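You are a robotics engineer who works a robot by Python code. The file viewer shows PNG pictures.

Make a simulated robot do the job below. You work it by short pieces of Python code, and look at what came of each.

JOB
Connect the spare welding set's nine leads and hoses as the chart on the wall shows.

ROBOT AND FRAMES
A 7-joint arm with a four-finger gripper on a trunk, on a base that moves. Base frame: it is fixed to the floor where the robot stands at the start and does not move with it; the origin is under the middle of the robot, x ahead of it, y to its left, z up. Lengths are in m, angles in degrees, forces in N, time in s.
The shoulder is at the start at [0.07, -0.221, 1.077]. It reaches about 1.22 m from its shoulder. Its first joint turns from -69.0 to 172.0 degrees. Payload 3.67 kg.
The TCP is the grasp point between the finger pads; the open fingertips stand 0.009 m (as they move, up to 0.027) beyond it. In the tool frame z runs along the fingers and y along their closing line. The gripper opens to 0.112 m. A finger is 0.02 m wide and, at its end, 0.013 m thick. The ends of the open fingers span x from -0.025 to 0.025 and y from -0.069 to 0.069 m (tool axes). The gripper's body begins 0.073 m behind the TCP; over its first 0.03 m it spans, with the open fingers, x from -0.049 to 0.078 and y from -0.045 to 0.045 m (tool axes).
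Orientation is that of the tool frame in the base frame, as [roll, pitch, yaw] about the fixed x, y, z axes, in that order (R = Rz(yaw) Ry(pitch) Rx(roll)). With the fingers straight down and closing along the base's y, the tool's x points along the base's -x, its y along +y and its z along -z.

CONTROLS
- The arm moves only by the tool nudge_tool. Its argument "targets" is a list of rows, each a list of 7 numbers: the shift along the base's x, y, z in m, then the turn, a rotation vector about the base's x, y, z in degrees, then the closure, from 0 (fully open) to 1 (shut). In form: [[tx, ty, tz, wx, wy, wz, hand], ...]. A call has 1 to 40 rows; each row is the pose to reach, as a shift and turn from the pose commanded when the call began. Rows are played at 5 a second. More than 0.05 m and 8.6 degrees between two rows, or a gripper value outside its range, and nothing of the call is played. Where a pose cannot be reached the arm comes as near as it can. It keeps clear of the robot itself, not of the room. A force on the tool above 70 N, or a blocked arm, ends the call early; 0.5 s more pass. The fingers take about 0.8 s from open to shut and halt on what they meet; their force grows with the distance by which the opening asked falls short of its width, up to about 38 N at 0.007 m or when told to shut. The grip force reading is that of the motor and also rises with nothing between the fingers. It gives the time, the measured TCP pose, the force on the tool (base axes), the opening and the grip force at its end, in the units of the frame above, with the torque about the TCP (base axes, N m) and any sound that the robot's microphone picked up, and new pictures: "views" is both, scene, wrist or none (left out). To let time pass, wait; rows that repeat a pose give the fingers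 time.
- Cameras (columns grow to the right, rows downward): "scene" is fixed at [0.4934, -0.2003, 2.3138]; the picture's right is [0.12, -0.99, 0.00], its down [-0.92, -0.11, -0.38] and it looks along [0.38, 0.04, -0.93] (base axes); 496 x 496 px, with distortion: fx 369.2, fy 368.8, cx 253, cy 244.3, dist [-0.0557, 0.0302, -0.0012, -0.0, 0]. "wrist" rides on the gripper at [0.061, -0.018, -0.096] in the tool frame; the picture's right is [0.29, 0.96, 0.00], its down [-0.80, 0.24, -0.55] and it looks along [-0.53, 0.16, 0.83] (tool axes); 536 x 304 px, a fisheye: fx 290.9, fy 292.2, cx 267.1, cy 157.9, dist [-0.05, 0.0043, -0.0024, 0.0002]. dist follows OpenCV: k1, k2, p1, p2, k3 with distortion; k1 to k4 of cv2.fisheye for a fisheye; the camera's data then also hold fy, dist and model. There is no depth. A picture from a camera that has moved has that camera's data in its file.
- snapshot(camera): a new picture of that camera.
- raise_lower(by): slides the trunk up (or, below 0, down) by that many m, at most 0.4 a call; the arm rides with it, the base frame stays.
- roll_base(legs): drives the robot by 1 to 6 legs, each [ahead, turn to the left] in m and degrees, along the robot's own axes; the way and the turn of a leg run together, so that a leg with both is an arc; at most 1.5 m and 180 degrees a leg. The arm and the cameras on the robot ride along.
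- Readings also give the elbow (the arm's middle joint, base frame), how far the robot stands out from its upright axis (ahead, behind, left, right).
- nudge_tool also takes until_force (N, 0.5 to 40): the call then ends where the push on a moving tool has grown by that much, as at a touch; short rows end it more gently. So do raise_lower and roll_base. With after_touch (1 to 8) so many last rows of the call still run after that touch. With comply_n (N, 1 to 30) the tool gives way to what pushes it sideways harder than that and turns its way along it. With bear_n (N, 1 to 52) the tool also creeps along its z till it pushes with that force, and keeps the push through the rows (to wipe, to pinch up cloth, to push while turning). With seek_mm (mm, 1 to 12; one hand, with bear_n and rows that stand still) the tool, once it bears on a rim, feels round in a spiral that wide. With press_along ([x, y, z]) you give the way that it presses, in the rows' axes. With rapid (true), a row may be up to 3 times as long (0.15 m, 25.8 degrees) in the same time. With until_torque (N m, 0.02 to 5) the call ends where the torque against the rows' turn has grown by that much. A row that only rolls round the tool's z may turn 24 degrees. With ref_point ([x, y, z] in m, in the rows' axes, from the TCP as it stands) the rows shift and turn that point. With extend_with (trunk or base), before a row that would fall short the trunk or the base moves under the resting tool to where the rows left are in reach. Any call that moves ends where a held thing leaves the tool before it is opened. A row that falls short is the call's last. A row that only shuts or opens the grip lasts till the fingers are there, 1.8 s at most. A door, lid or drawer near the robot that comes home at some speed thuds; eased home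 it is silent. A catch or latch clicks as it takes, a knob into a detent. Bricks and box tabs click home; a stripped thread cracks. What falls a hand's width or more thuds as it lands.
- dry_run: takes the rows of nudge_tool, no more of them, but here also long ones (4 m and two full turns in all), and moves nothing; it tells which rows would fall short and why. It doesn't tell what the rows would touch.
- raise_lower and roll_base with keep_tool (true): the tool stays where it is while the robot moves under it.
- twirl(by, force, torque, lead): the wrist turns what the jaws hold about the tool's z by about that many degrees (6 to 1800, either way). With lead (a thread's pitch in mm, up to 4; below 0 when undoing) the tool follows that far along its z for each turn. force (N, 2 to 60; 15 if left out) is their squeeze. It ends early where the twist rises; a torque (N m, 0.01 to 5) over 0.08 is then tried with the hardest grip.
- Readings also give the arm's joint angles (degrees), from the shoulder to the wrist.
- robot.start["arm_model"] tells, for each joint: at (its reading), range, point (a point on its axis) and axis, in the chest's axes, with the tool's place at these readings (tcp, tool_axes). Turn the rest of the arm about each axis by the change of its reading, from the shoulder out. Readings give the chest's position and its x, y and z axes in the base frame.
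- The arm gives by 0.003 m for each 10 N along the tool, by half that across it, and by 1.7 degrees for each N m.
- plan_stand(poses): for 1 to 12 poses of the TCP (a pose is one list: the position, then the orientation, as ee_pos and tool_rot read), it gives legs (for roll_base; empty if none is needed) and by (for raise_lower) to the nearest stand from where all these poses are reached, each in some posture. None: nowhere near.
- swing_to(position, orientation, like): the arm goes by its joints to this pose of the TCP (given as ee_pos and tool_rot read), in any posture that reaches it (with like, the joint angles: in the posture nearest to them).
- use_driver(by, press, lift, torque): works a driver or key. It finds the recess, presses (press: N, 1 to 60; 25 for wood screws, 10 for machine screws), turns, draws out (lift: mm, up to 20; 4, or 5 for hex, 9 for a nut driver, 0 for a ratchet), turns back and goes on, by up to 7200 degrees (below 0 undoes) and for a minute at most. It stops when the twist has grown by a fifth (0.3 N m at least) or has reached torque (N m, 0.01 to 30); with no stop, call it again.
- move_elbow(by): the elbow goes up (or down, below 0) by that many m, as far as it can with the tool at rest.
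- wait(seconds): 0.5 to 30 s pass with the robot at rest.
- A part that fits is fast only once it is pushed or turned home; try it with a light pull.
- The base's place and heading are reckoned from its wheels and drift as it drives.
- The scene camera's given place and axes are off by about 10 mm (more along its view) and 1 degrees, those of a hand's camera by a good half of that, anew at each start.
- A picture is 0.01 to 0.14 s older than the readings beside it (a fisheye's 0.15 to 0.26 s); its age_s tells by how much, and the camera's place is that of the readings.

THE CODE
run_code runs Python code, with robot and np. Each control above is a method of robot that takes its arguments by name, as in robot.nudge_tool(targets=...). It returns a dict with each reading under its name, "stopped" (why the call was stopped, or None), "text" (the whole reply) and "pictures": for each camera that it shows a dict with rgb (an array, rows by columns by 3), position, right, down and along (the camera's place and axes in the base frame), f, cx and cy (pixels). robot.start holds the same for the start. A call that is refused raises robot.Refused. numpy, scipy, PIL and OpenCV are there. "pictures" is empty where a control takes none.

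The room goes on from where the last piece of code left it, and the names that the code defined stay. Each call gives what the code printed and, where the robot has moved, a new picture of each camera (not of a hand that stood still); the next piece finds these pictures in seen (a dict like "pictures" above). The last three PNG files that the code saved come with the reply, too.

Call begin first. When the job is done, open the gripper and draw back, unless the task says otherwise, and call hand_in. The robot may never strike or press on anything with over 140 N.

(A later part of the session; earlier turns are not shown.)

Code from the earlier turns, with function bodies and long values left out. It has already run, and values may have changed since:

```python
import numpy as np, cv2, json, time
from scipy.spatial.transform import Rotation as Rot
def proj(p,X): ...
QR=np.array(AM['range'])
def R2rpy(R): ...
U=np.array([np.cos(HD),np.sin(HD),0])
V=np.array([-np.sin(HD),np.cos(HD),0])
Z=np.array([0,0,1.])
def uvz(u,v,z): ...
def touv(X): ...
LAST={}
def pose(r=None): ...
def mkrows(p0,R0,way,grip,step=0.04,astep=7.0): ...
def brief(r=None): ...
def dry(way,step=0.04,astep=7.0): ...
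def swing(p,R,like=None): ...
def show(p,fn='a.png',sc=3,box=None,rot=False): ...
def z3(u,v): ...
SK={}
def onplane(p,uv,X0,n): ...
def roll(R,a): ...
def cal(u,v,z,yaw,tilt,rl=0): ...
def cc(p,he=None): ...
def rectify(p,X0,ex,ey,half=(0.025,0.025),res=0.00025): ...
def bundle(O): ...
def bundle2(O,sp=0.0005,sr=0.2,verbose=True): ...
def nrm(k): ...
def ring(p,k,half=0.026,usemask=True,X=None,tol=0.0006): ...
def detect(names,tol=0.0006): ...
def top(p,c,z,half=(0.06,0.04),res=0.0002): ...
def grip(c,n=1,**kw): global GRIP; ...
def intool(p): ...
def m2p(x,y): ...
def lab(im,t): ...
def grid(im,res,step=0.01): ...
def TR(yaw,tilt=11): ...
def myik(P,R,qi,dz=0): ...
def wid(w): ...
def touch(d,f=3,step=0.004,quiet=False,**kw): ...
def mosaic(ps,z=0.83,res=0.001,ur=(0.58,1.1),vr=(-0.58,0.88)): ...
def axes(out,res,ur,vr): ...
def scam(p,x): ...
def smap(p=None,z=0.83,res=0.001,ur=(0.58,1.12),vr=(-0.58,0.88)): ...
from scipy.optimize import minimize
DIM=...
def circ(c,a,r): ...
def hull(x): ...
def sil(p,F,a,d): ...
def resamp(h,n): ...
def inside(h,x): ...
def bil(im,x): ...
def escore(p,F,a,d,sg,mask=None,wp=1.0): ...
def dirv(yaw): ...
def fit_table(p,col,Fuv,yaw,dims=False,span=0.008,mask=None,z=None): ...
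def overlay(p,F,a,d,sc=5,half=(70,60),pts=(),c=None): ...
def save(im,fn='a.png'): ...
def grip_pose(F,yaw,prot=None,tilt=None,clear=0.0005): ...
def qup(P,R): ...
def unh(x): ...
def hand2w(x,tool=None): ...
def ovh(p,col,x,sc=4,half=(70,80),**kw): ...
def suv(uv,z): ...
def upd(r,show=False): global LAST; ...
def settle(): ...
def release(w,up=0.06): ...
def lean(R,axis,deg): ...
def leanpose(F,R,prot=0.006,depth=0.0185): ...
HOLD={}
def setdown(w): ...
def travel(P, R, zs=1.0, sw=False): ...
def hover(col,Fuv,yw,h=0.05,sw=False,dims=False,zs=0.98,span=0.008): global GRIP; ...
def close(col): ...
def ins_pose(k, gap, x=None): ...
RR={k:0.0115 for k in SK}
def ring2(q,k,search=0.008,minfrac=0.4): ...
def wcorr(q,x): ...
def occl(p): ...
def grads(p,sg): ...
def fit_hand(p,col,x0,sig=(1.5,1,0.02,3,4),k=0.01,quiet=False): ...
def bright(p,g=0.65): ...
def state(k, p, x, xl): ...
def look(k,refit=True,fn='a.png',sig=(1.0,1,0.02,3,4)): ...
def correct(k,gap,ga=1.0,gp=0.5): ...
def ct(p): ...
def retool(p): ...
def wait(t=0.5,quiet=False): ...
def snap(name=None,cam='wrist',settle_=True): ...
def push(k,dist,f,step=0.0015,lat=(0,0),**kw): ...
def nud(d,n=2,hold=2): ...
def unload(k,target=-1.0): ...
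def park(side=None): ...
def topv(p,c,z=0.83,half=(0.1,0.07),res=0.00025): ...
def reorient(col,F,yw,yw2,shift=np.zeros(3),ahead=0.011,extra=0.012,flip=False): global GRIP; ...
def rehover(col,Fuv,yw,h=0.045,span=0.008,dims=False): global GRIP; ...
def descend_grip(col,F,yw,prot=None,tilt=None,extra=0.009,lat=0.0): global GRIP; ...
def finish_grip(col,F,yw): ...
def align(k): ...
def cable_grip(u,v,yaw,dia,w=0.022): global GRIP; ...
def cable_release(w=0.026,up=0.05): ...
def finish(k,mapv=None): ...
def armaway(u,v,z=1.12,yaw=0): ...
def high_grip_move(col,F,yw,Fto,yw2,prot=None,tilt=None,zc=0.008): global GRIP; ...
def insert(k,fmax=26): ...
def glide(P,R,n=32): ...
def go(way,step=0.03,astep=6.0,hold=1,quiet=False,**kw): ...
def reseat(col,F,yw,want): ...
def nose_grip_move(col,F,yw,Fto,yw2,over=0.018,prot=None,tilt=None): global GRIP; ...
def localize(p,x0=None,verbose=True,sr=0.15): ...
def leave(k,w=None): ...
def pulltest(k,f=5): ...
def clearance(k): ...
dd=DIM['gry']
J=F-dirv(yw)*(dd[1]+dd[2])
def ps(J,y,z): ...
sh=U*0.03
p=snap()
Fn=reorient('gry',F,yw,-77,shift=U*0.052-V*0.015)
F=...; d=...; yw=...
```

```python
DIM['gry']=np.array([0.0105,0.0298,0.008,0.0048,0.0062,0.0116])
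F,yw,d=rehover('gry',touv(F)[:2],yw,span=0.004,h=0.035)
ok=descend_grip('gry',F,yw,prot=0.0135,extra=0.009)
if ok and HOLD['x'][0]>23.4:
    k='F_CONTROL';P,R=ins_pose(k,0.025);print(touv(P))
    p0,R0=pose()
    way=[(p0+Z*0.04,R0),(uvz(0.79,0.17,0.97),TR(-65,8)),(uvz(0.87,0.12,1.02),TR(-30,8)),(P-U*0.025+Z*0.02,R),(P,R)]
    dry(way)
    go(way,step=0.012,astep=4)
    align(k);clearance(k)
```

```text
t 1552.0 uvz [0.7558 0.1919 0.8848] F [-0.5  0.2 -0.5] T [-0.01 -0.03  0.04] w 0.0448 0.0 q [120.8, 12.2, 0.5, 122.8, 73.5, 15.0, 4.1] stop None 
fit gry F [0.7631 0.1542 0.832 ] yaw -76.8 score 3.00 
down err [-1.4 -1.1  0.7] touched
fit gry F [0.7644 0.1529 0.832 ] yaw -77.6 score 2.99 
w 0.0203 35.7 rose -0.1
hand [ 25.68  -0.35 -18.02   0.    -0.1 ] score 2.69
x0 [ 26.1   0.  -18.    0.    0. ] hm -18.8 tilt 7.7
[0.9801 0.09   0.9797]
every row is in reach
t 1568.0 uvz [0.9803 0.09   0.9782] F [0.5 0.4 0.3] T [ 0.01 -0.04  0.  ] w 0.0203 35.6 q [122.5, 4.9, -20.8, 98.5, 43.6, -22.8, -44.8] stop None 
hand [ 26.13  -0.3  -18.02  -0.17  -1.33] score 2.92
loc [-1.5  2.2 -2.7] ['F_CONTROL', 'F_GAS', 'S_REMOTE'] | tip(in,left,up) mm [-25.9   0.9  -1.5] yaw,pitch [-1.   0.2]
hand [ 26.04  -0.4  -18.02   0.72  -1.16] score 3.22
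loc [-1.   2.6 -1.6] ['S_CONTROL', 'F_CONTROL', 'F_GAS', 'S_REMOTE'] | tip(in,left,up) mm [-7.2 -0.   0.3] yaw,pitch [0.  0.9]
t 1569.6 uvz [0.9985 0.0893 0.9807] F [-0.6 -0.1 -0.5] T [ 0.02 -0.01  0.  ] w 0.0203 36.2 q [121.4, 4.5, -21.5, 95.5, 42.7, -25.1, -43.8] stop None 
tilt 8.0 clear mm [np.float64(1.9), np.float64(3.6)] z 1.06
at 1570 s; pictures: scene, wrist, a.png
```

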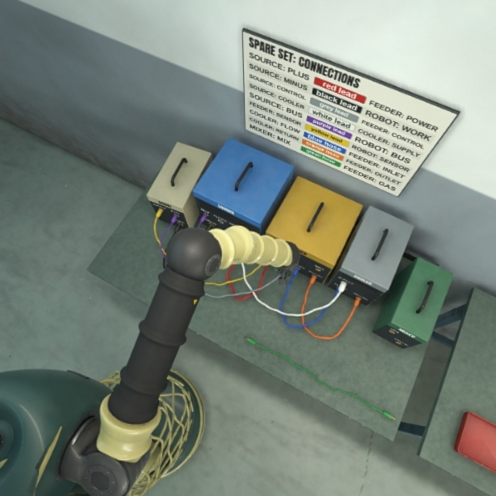

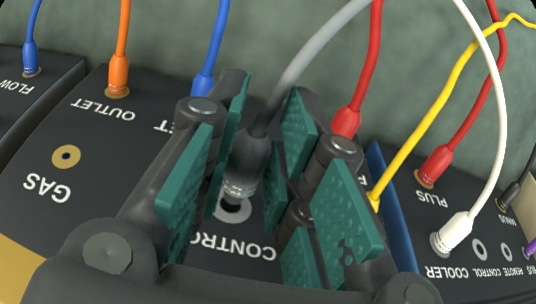

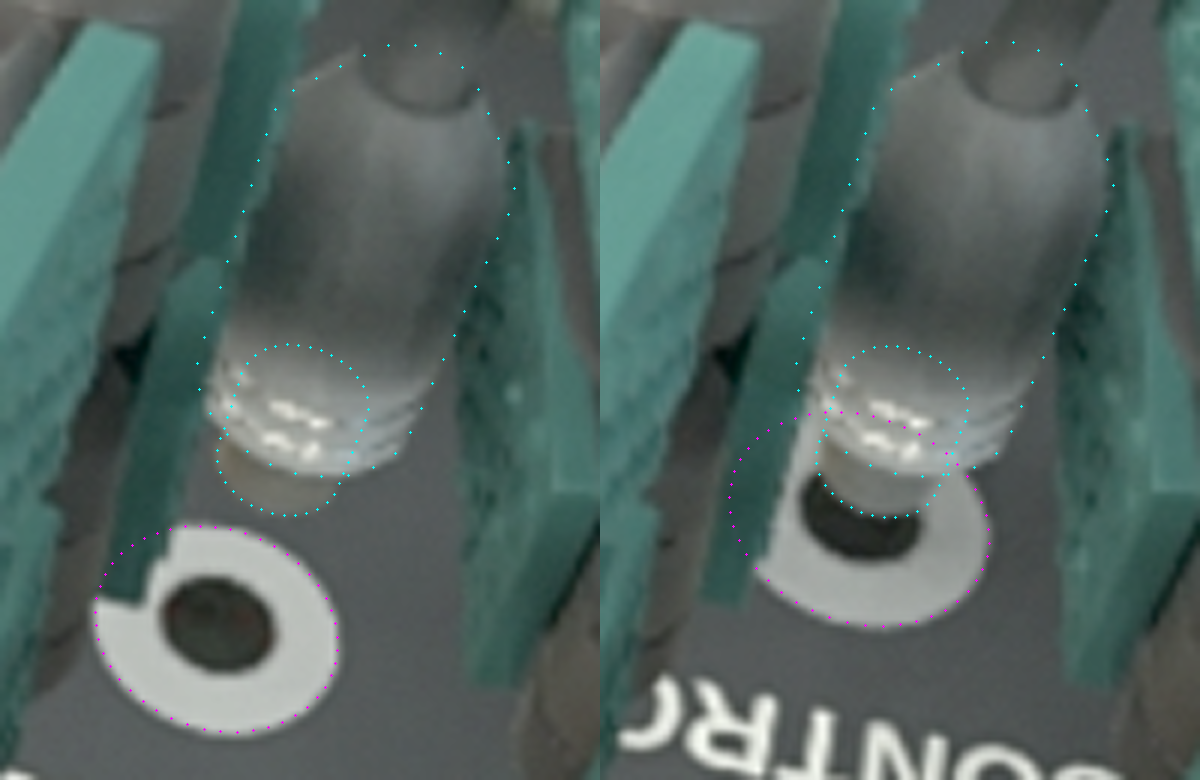

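```python
ok=finish('F_CONTROL');print(ok)
if ok: armaway(0.8,-0.3,1.15)
```

```text
depth 6.6 [ 1.1 -0.9 -0.9] None
depth 11.9 of 11.6 F [-12.4   1.8  -0.4] T [0.07 0.23 0.04] heard snap 
loc [-1.2  2.2 -2. ] ['S_CONTROL', 'F_GAS', 'S_REMOTE'] | tip(in,left,up) mm [11.9 -0.2 -0. ] yaw,pitch [0.3 0.4]
pull 8.9 N, moved 0.1 mm
t 1592.6 uvz [0.9284 0.0886 1.0788] F [ 0.3  0.3 -0.4] T [0.02 0.01 0.03] w 0.0383 0.1 q [134.4, 2.6, -23.3, 108.5, 39.9, -25.2, -44.7] stop None 
True
at 1597 s; pictures: scene, wrist, a.png, b.png
```

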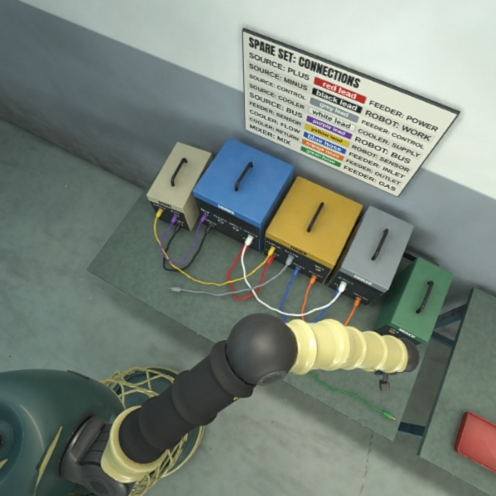

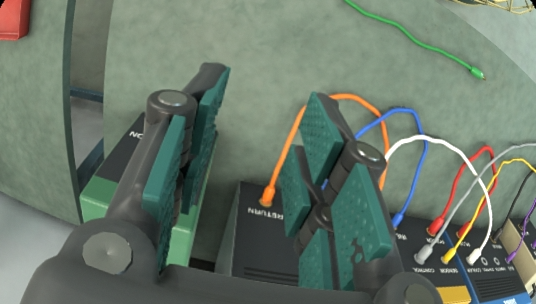

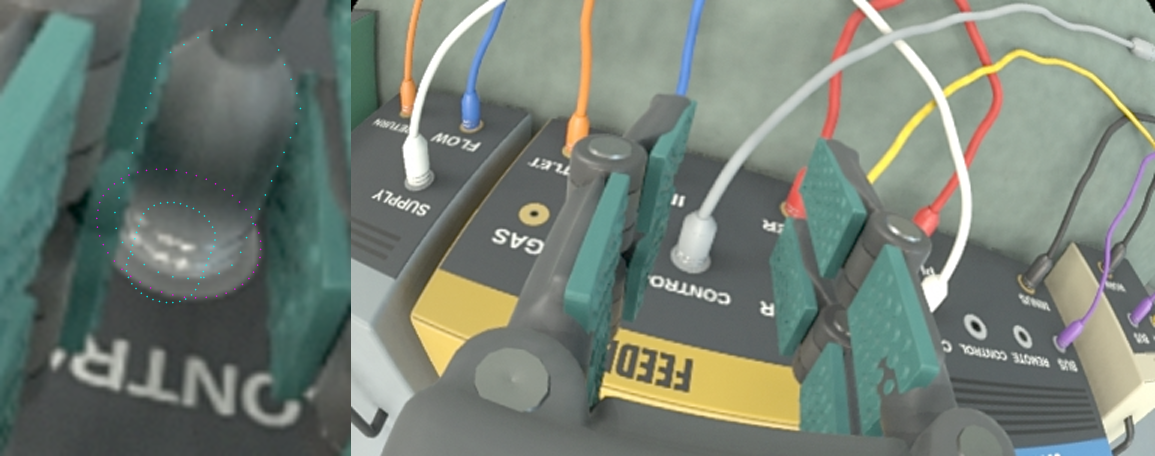

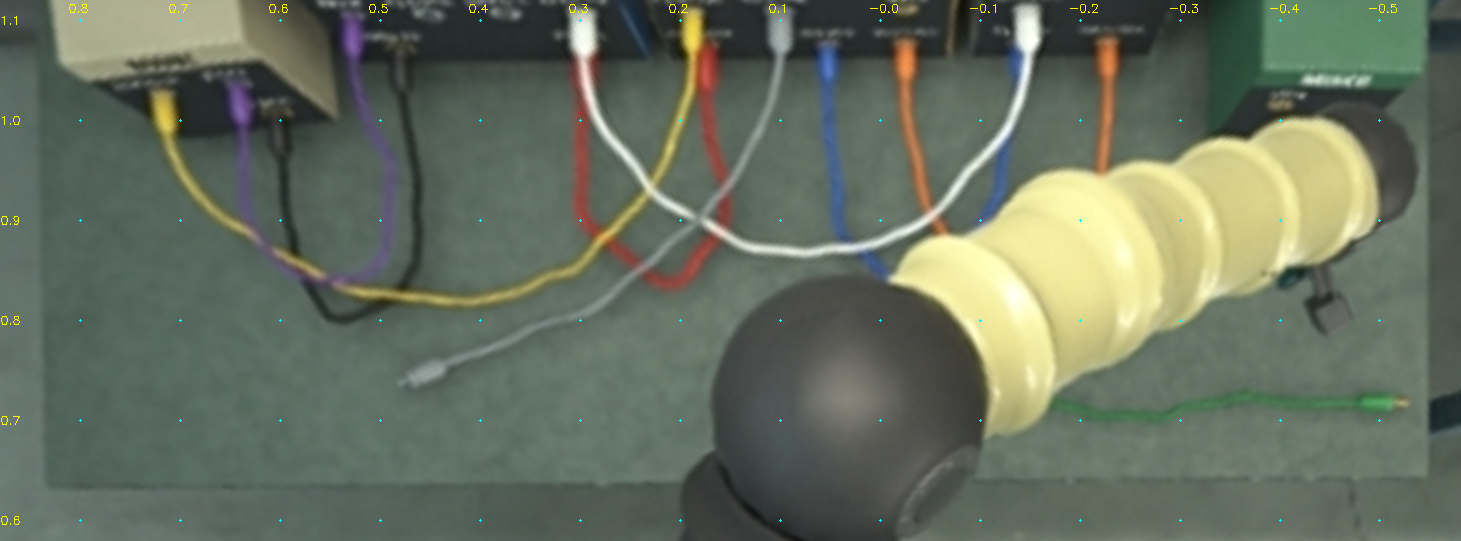

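```python
GRIP=wid(0.045)
P,R=grip_pose(uvz(0.742,0.468,0.83),110)
swing(uvz(0.80,0.42,1.15),TR(100,4),[148,-5,5,122,5,-30,-110])
go((P+Z*0.12,R),step=0.03)
F,yw,d=rehover('gry',(0.742,0.468),110,span=0.012)
```

```text
t 1600.8 uvz [0.8007 0.4199 1.1489] F [-0.1  0.9 -0.3] T [-0.04  0.02  0.01] w 0.0383 0.0 q [148.0, -8.4, 7.9, 117.8, 13.6, -29.3, -89.9] stop None 
t 1605.0 uvz [0.7555 0.4298 0.9715] F [ 0.5 -0.4  0. ] T [0.03 0.02 0.01] w 0.0444 0.0 q [129.3, -3.9, 11.6, 119.6, 8.2, -10.0, -97.4] stop None 
t 1606.9 uvz [0.755  0.4307 0.8958] F [-0.4 -0.5 -0.2] T [-0.01  0.03  0.04] w 0.0444 0.0 q [120.5, -4.1, 10.9, 115.8, 6.4, -5.1, -97.0] stop None 
fit gry F [0.7412 0.4701 0.832 ] yaw 113.1 score 2.87
at 1607 s; pictures: scene, wrist, a.png
```

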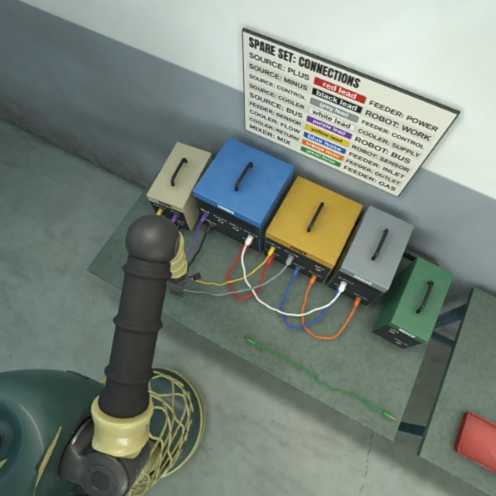

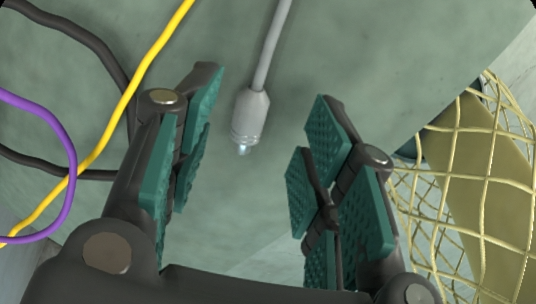

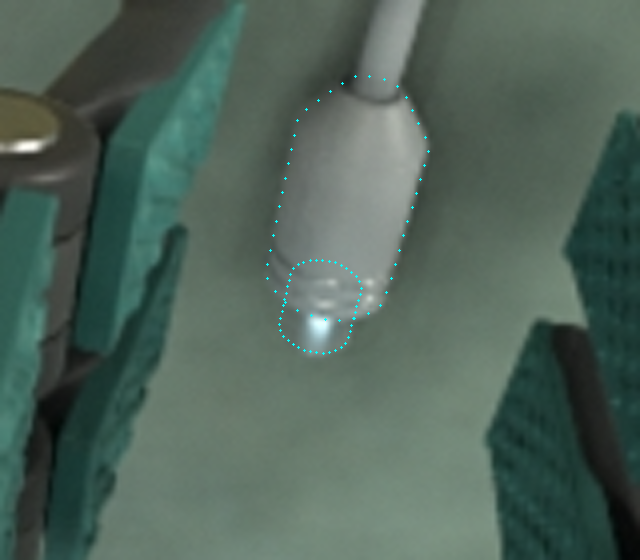

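```python
ok=descend_grip('gry',F,yw,prot=0.0135,extra=0.009)
if ok and HOLD['x'][0]>23.4:
    k='S_CONTROL';P,R=ins_pose(k,0.025);print(touv(P))
    p0,R0=pose()
    way=[(p0+Z*0.04+(U-V)*0.006,R0),(uvz(0.80,0.40,0.96),TR(80,8)),(uvz(0.88,0.36,1.01),TR(35,8)),(P-U*0.025+Z*0.015,R),(P,R)]
    dry(way)
    go(way,step=0.012,astep=4)
    align(k);clearance(k)
```

```text
down err [-0.1  0.6  1. ] touched
fit gry F [0.7422 0.4697 0.832 ] yaw 114.0 score 2.71 
w 0.0205 35.5 rose -0.2
hand [ 24.47  -0.2  -18.1    0.     0.43] score 2.92
x0 [ 25.1   0.  -18.1   0.    0. ] hm -17.7 tilt 7.9
[0.9797 0.3402 0.9796]
every row is in reach
t 1624.9 uvz [0.9776 0.3408 0.9773] F [-0.7 -0.3  0.1] T [-0.    0.01  0.03] w 0.0206 36.2 q [122.2, -15.2, -12.3, 97.1, 42.5, -23.5, -21.2] stop None 
hand [ 24.8   -0.21 -18.1    0.52   0.54] score 2.97
loc [-1.2  1.9 -1.3] ['S_CONTROL'] | tip(in,left,up) mm [-25.9   1.8  -1.8] yaw,pitch [0.4 0.7]
hand [ 24.79  -0.29 -18.1    1.21   0.01] score 3.16
loc [-1.5  0.7 -1.8] ['S_CONTROL'] | tip(in,left,up) mm [-8.2 -0.9  1.7] yaw,pitch [-0.6  0.6]
no rings
hand [ 24.83  -0.27 -18.1    1.13   0.01] score 3.22
loc [-1.5  0.7 -1.8] [] | tip(in,left,up) mm [-6.1 -0.1 -0.4] yaw,pitch [-0.2  0.6]
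t 1628.1 uvz [1.002  0.339  0.9801] F [ 0.7  0.1 -1. ] T [ 0.   -0.01  0.  ] w 0.0206 35.7 q [120.9, -14.1, -12.9, 93.3, 38.9, -26.2, -18.1] stop None 
tilt 7.5 clear mm [np.float64(0.8), np.float64(0.5)] z 1.059
at 1628 s; pictures: scene, wrist, a.png
```

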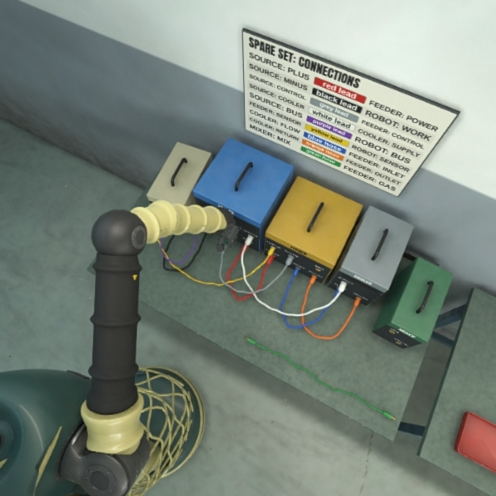

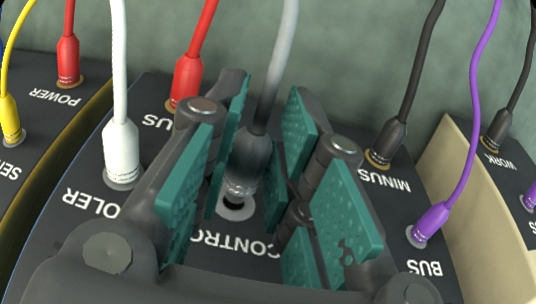

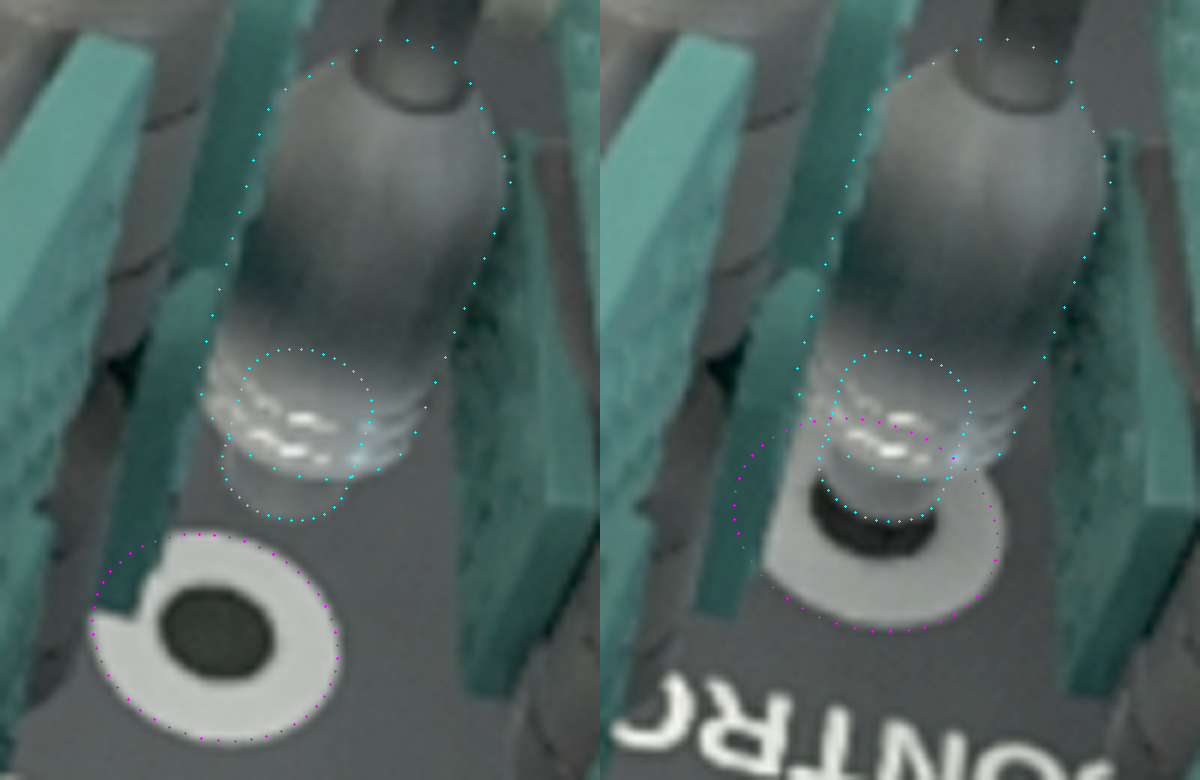

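```python
k='S_CONTROL';n,l=nrm(k)
p0,R0=pose();Fh,a=hand2w(HOLD['x']);tip=Fh+a*DIM['gry'][5];dR=Rot.from_rotvec(np.radians(-0.7*l)).as_matrix()
go((tip+dR@(p0-tip)+l*0.0007-n*0.002,dR@R0),hold=2,quiet=True)
HOLD['xl']=HOLD['xl'].copy();HOLD['xl'][:3]+=l*0.0007
t,an=look(k);clearance(k);brief()
```

```text
no rings
hand [ 24.82  -0.3  -18.1    1.07   0.25] score 3.25
loc [-1.5  1.4 -1.8] [] | tip(in,left,up) mm [-7.   0.  -1.4] yaw,pitch [0.1 1.3]
tilt 8.1 clear mm [np.float64(1.7), np.float64(1.6)] z 1.059
t 1629.3 uvz [0.9986 0.3402 0.9798] F [-0.4  0.4 -0.1] T [0.01 0.02 0.02] w 0.0206 36.0 q [121.2, -14.2, -12.6, 94.1, 39.1, -25.0, -18.3] stop None
at 1629 s; pictures: scene, wrist, a.png
```

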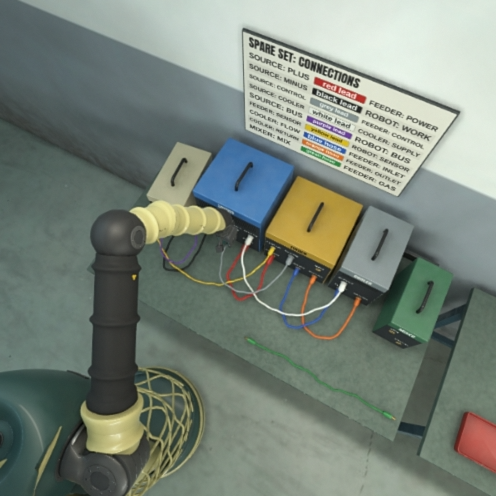

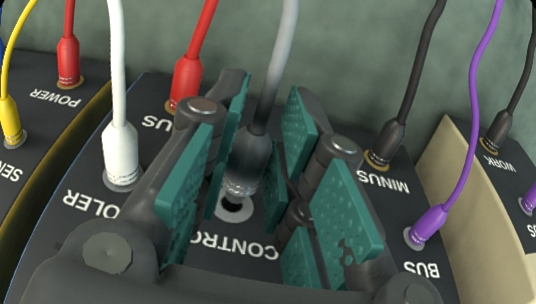

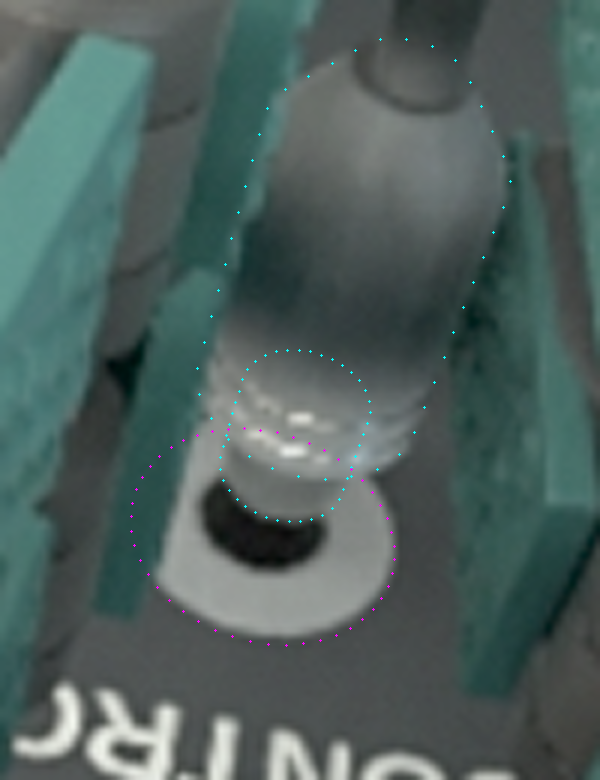

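```python
t,an=HOLD['st'];t=t.copy();t[2]=-1.0;HOLD['st']=(t,an)
ok=finish('S_CONTROL');print(ok)
if ok: armaway(0.8,0.5,1.15)
```

```text
depth -0.1 [-1.6 -2.2  0.3] None
NOT IN
no rings
loc [-1.5  1.4 -1.8] [] | tip(in,left,up) mm [ 0.2 -1.7 -0.7] yaw,pitch [-0.1  1.2]
NOT DONE
False
at 1632 s; pictures: scene, wrist, a.png
```

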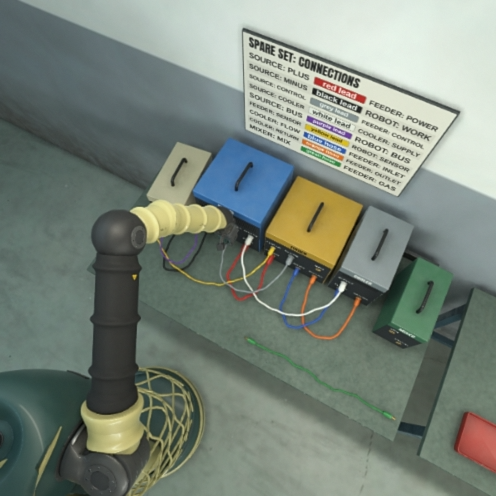

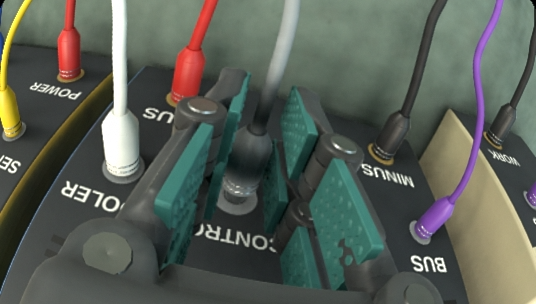

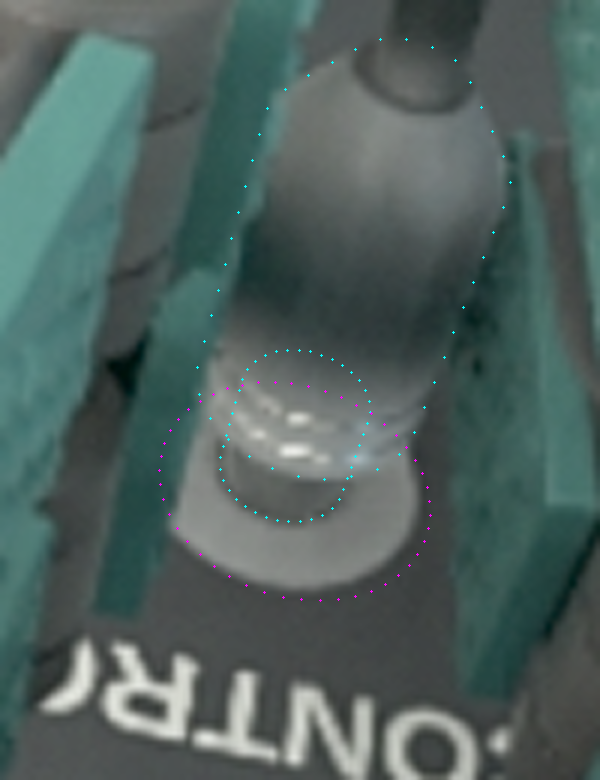

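```python
k='S_CONTROL';n,l=nrm(k)
from scipy.ndimage import map_coordinates,gaussian_filter
def ringfit(p,k,xl):
    # shift (left, up) of socket k from the visible part of its ring's outer edge
    q=wcorr(cc(p),xl);g=gaussian_filter(p['rgb'].astype(float).mean(2),0.6);n,l=nrm(k)
    th=np.radians(np.arange(0,360,6));D=np.outer(np.cos(th),l)+np.outer(np.sin(th),Z)
    use=(np.degrees(th)<=130)|(np.degrees(th)>=345)
    def sc(x):
        c=SK[k]+l*x[0]*1e-3+Z*x[1]*1e-3
        a=proj(q,c+D*(RR[k]-0.0005));b=proj(q,c+D*(RR[k]+0.0005))
        e=map_coordinates(g,[a[:,1],a[:,0]],order=1)-map_coordinates(g,[b[:,1],b[:,0]],order=1)
        return -e[use].mean()
    b=min((sc((i,j)),i,j) for i in np.arange(-3,3.1,0.5) for j in np.arange(-3,3.1,0.5))
    r=minimize(sc,b[1:],method='Nelder-Mead',options=dict(xatol=0.02,initial_simplex=np.array(b[1:])+np.array([[0,0],[.3,0],[0,.3]])))
    return r.x,-r.fun
def relook(k):
    t,an=look(k,fn=None);x,s=ringfit(HOLD['last'],k,HOLD['xl']);print('ring shift',x.round(2),'edge',round(s,1))
    t=t.copy();t[1:]-=x;HOLD['st']=(t,an);print('-> tip',t.round(2));save(HOLD['im']);return t,an
x,s=ringfit(HOLD['last'],k,HOLD['xl']);print('at contact: ring shift',x,s,HOLD['st'][0][1:]-x)
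nud(-n*0.004,2,3);wait();relook(k)
```

```text
at contact: ring shift [-1.5075 -1.1047] 35.57124768116736 [-0.159   0.3713]
t 1633.7 uvz [1.0027 0.3404 0.9796] F [ 0.1 -0.3 -0.5] T [ 0.02 -0.01  0.01] w 0.0202 35.9 q [121.0, -14.2, -12.7, 93.5, 38.8, -25.4, -17.9] stop None 
no rings
hand [ 24.87  -0.34 -18.1    1.37  -0.45] score 3.22
loc [-1.5  1.4 -1.8] [] | tip(in,left,up) mm [-2.4  0.1  0.3] yaw,pitch [-0.6  1.6]
ring shift [-0.68  0.59] edge 38.2
-> tip [-2.35  0.76 -0.31]
at 1634 s; pictures: scene, wrist, a.png
```

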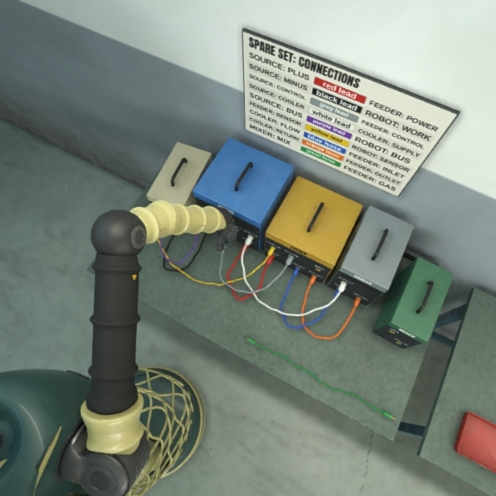

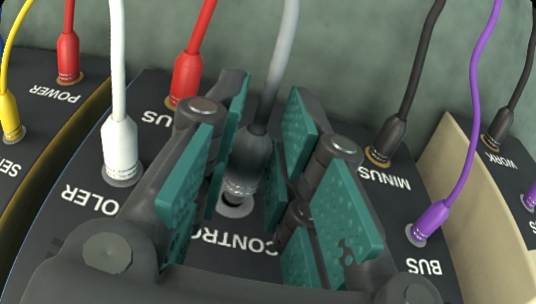

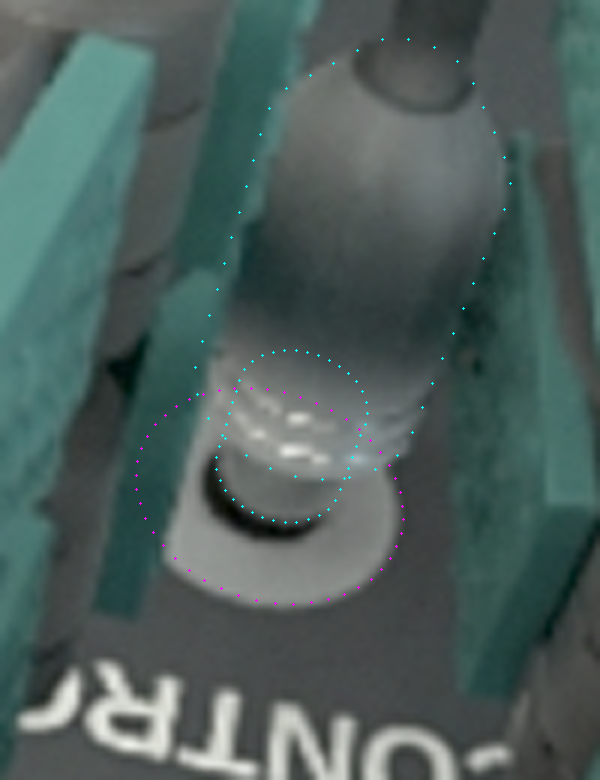

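```python
nud(-l*0.0011+Z*0.0002,1,3);wait();t,an=relook(k)
ok=finish('S_CONTROL');print(ok)
if ok: armaway(0.8,0.5,1.15)
```

```text
t 1635.1 uvz [1.0028 0.3396 0.9794] F [-0.9  0.1 -0.4] T [-0.01 -0.    0.03] w 0.0202 35.8 q [121.1, -14.2, -12.7, 93.6, 38.8, -25.3, -18.0] stop None 
no rings
hand [ 24.87  -0.33 -18.1    1.74  -0.38] score 3.31
loc [-1.5  1.4 -1.8] [] | tip(in,left,up) mm [-4.7 -1.4  0.8] yaw,pitch [-0.5  2.1]
ring shift [-0.91 -0.63] edge 38.5
-> tip [-4.66 -0.48  1.39]
depth -0.8 [0.  0.  1.5] None
NOT IN
no rings
loc [-1.5  1.4 -1.8] [] | tip(in,left,up) mm [ 0.7 -0.2 -1.1] yaw,pitch [-0.4  2.2]
NOT DONE
False
at 1637 s; pictures: scene, wrist, a.png
```

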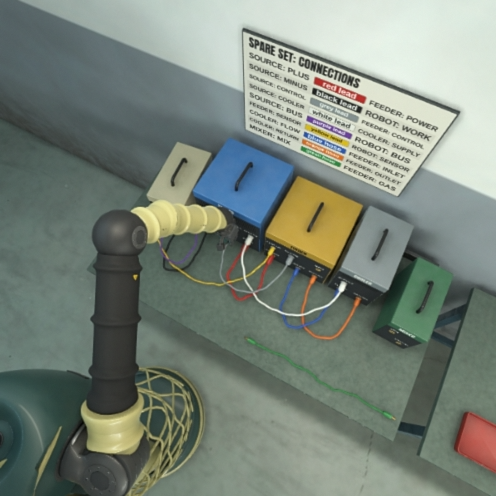

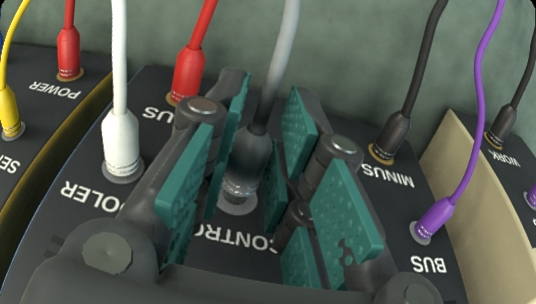

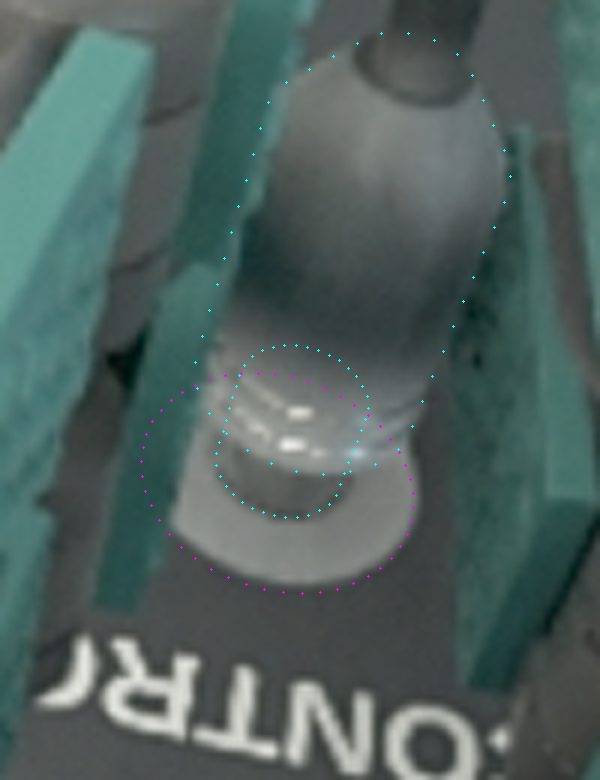

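```python
x,s=ringfit(HOLD['last'],k,HOLD['xl']);print('ring shift',x,HOLD['st'][0][1:]-x)
p0=pose()[0];print(touv(p0))
for i in range(6):
    nud(n*0.0008,1,2);wait(0.5,True);f=touv(LAST['force'])
    print(i,(touv(pose()[0]-p0)*1000).round(1),'F',f.round(1),'T',touv(LAST['torque']).round(3))
    if f[0]<-7: break
relook(k)
```

```text
ring shift [ 0.237  -1.2402] [-0.4595  0.1643]
[1.0067 0.3396 0.9799]
0 [0.  0.  0.1] F [-0.1  1.1  1.1] T [ 0.016 -0.069  0.05 ]
1 [ 0.6 -0.3 -0.1] F [-1.4  0.2  0.8] T [-0.043 -0.028  0.   ]
2 [ 0.4 -1.3  0.5] F [-2.5  0.9  1. ] T [0.015 0.017 0.04 ]
3 [ 1.  -1.3  0.6] F [-3.5  1.2  0.1] T [-0.002  0.032  0.07 ]
4 [ 2.6  0.6 -0.1] F [-4.8  0.8  1. ] T [-0.007  0.019  0.04 ]
5 [ 2.6  0.6 -0.1] F [-5.2  1.   0.3] T [-0.02   0.024  0.05 ]
no rings
hand [ 24.73  -0.16 -18.1   -1.81   0.82] score 3.09
loc [-1.5  1.4 -1.8] [] | tip(in,left,up) mm [ 3.1 -0.3 -2.2] yaw,pitch [ 0.8 -1.6]
ring shift [-0.56 -0.54] edge 33.1
-> tip [ 3.13  0.29 -1.63]
at 1644 s; pictures: scene, wrist, a.png
```

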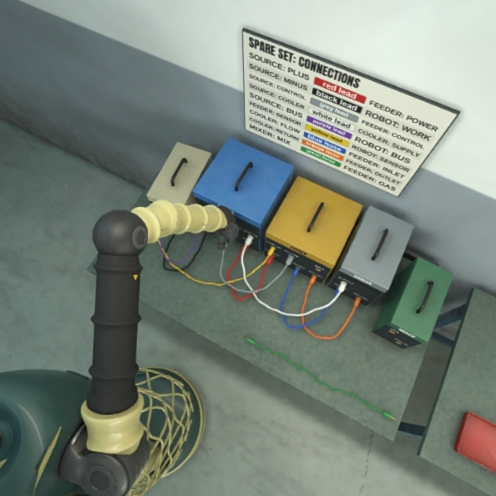

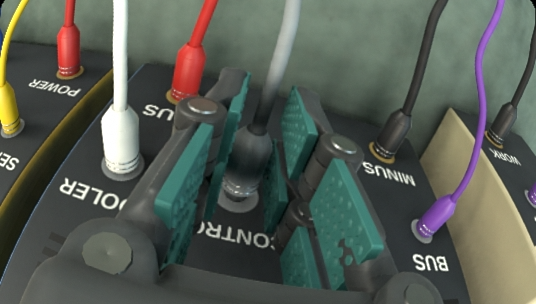

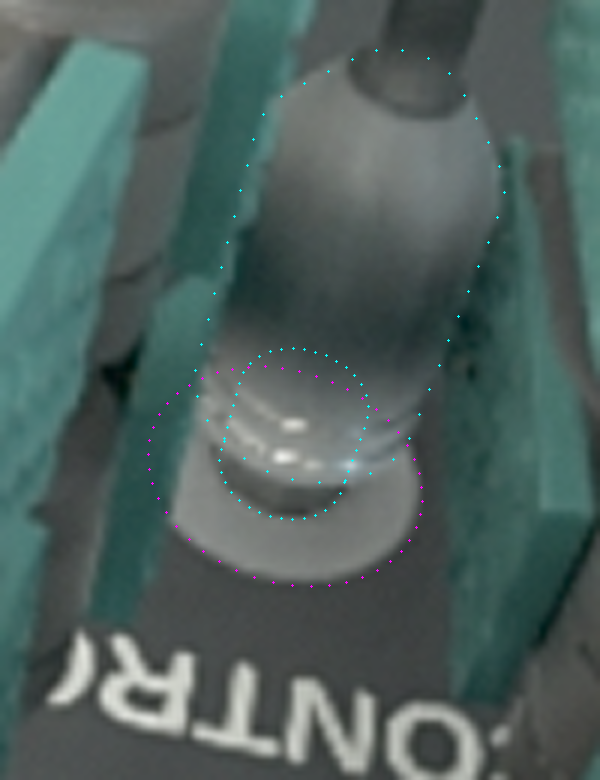

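```python
for i in range(7):
    r=nud(n*0.0014,1,2);wait(0.5,True);f=touv(LAST['force'])
    print(i,(touv(pose()[0]-p0)*1000).round(1),'F',f.round(1),'T',touv(LAST['torque']).round(3))
    if f[0]<-11 or 'heard' in r: break
relook(k)
```

```text
0 [ 5.1  0.1 -0.3] F [-4.3  0.  -0.4] T [0.011 0.026 0.03 ]
1 [ 5.7  0.1 -0.3] F [-6.3  0.3  1.8] T [-0.005  0.041  0.03 ]
2 [6.1 0.8 0.1] F [-9.4 -0.1  2.9] T [-0.017  0.015 -0.03 ]
3 [6.5 0.6 0.3] F [-9.4  0.9  2. ] T [0.012 0.08  0.03 ]
4 [6.5 0.5 0.1] F [-12.9   0.2   1.8] T [0.023 0.106 0.01 ]
no rings
hand [ 23.75  -0.06 -18.1   -6.14   3.12] score 2.62
loc [-1.5  1.4 -1.8] [] | tip(in,left,up) mm [ 5.9  0.5 -3.8] yaw,pitch [ 3.  -6.4]
ring shift [-0.92 -0.15] edge 27.3
-> tip [ 5.88  1.45 -3.69]
at 1650 s; pictures: scene, wrist, a.png
```

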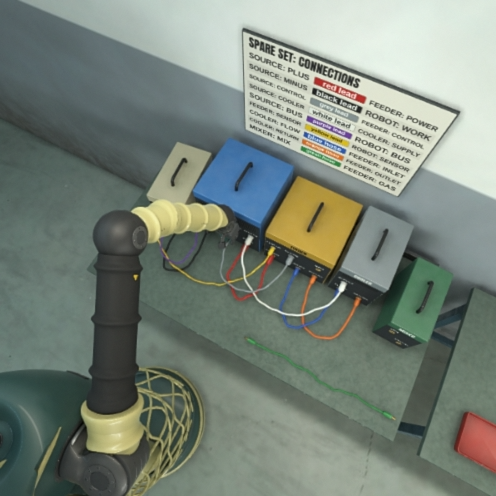

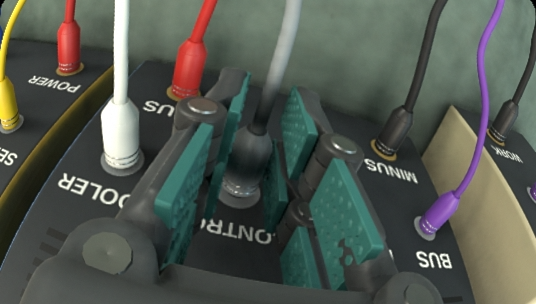

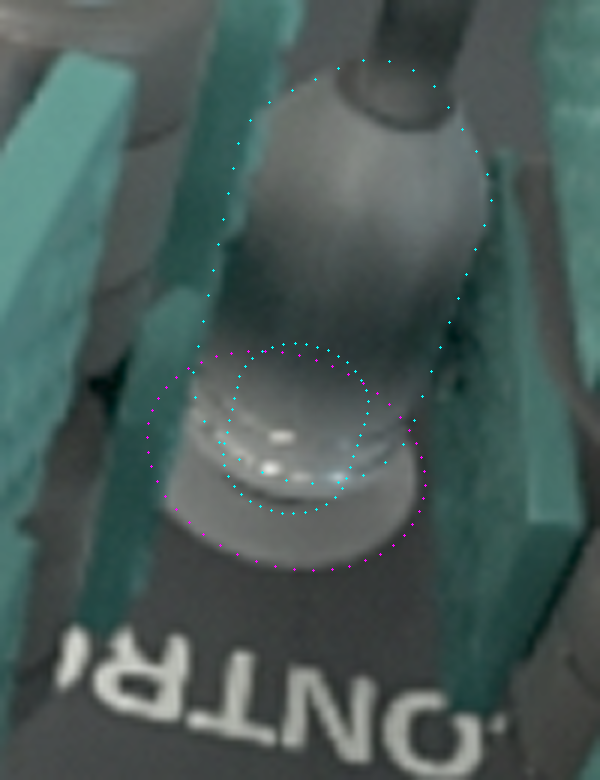

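```python
sn=False
for i in range(9):
    r=nud(n*0.0014,1,2);sn=sn or 'heard' in r;r=wait(0.5,True);sn=sn or 'heard' in r;f=touv(LAST['force'])
    print(i,(touv(pose()[0]-p0)*1000).round(1),'F',f.round(1),'T',touv(LAST['torque']).round(3))
    if f[0]<-24 or sn: break
HOLD['x']=HOLD['xg'].copy();look(k,refit=False);print(sn)
```

```text
0 [8.8 0.1 0.3] F [-10.1   2.3   2.8] T [ 0.039 -0.017  0.08 ]
HEARD snap
1 [10.9  0.7 -0.2] F [-9.6  0.6  2. ] T [0.01  0.111 0.06 ]
no rings
loc [-1.5  1.4 -1.8] [] | tip(in,left,up) mm [10.7 -0.2 -1.4] yaw,pitch [ 0.4 -0.2]
True
at 1653 s; pictures: scene, wrist, a.png
```

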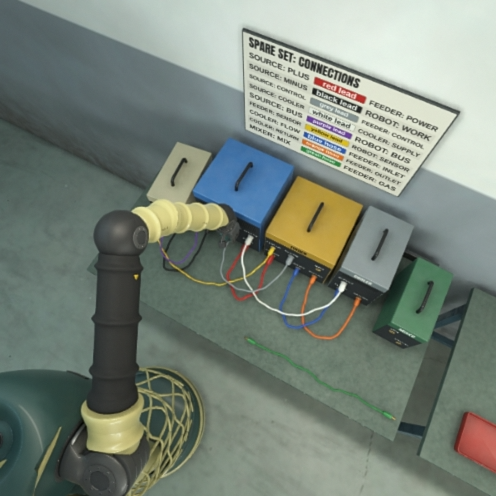

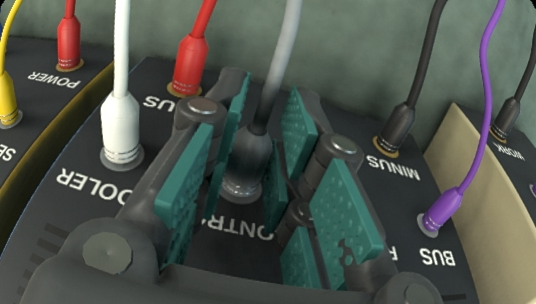

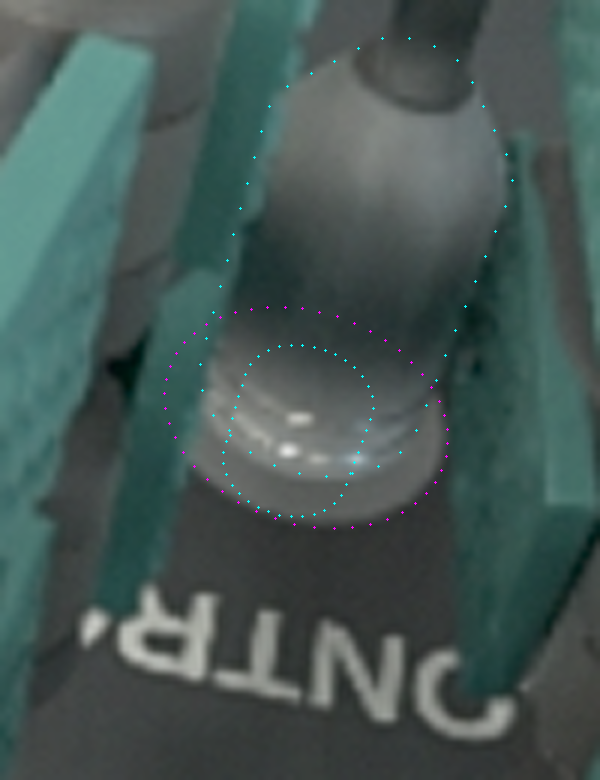

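```python
for i in range(3):
    nud(n*0.0011,1,2);wait(0.5,True);f=touv(LAST['force']);print((touv(pose()[0]-p0)*1000).round(1),f.round(1))
    if f[0]<-14: break
look(k,refit=False);im=HOLD['im']
if pulltest(k):
    p=leave(k);b=cv2.resize(bright(p)['rgb'],None,fx=1.5,fy=1.5,interpolation=cv2.INTER_CUBIC);save(np.hstack([cv2.resize(im,(351,456),interpolation=cv2.INTER_AREA),b]))
    armaway(0.8,0.5,1.15)
```

```text
[ 9.9  0.5 -1. ] [-12.5   0.8   2. ]
[10.   0.4 -0.9] [-16.5   1.2   2.2]
no rings
loc [-1.5  1.4 -1.8] [] | tip(in,left,up) mm [10.6 -0.8 -0.9] yaw,pitch [ 0.4 -0.5]
pull 5.6 N, moved 0.1 mm
t 1672.5 uvz [0.9253 0.3385 1.0782] F [ 0.7 -0.2 -0.1] T [0. 0. 0.] w 0.0385 0.0 q [135.3, -15.2, -9.0, 107.7, 37.3, -24.7, -18.1] stop None
at 1677 s; pictures: scene, wrist, a.png, b.png
```

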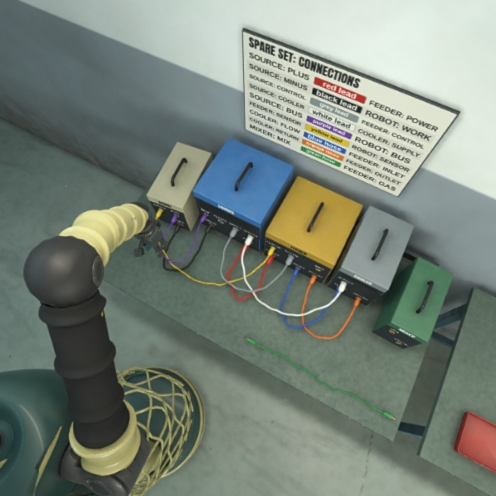

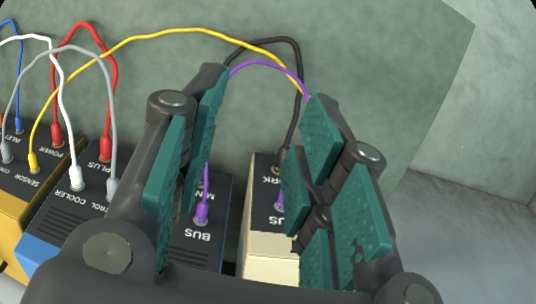

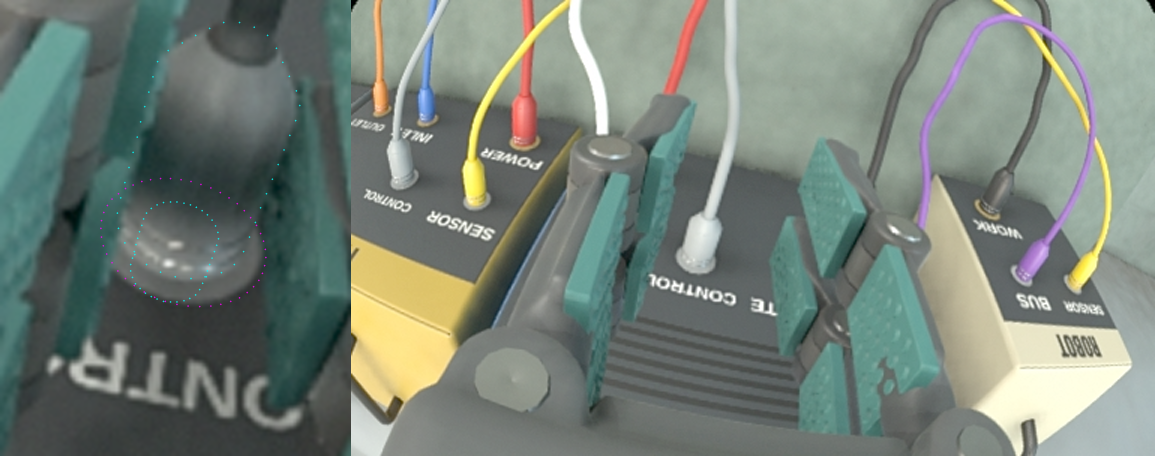

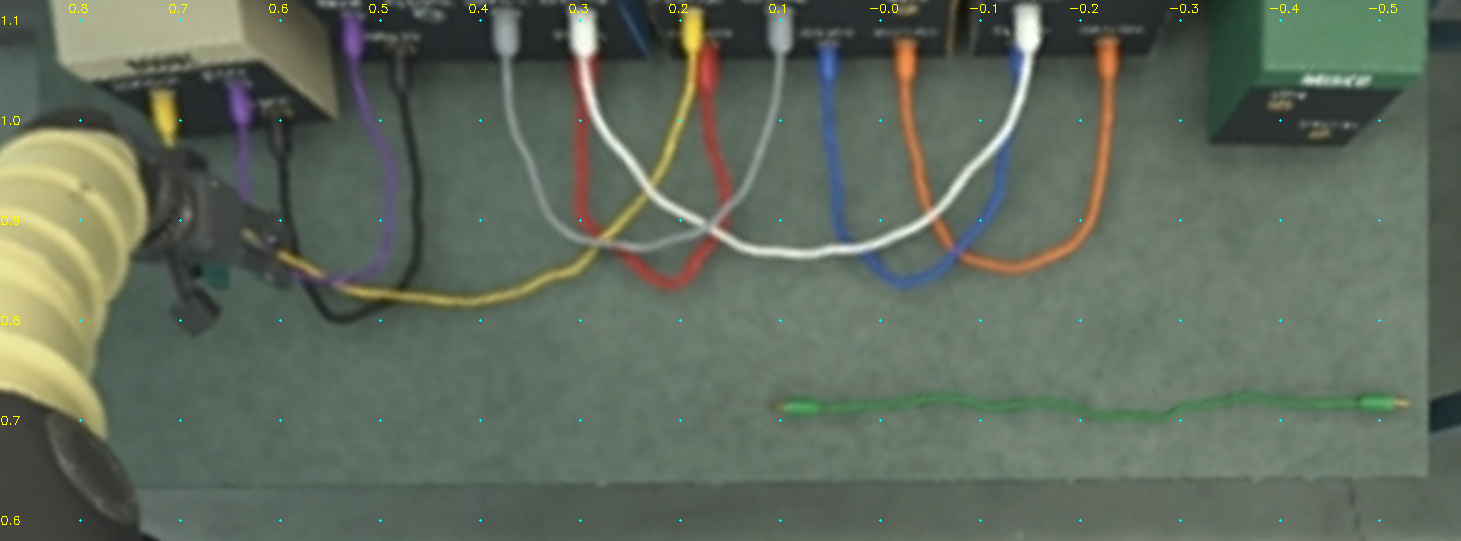

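```python
GRIP=wid(0.045)
DIM['grn']=np.array([0.008,0.026,0.008,0.0042,0.0028,0.0155])
P,R=grip_pose(uvz(0.713,0.093,0.83),90)
swing(uvz(0.80,0.06,1.15),TR(90,4),[150,8,-22,122,7,-27,-106])
go((P+Z*0.12,R),step=0.03)
F,yw,d=rehover('grn',(0.713,0.093),90,span=0.012,dims=True)
```

```text
t 1681.5 uvz [0.7992 0.0598 1.1503] F [ 1.2  0.6 -0.8] T [ 0.01 -0.01  0.  ] w 0.0385 0.1 q [152.3, 15.2, -21.2, 121.3, 2.4, -28.6, -107.5] stop None 
t 1684.5 uvz [0.714  0.0529 0.9715] F [ 0.6 -0.8 -0.6] T [-0.01  0.01 -0.03] w 0.0444 0.0 q [137.9, 29.4, -18.7, 127.8, -0.6, -5.8, -112.1] stop None 
t 1686.4 uvz [0.7126 0.053  0.8937] F [-0.2 -0.2  0.9] T [0.05 0.02 0.01] w 0.0444 0.2 q [127.7, 32.9, -14.2, 123.9, -2.5, -0.6, -111.6] stop None 
fit grn F [0.7148 0.0948 0.8295] yaw 90.1 score 3.80 [ 7.8 26.7  8.   4.2  2.4 15.2]
at 1686 s; pictures: scene, wrist, a.png
```

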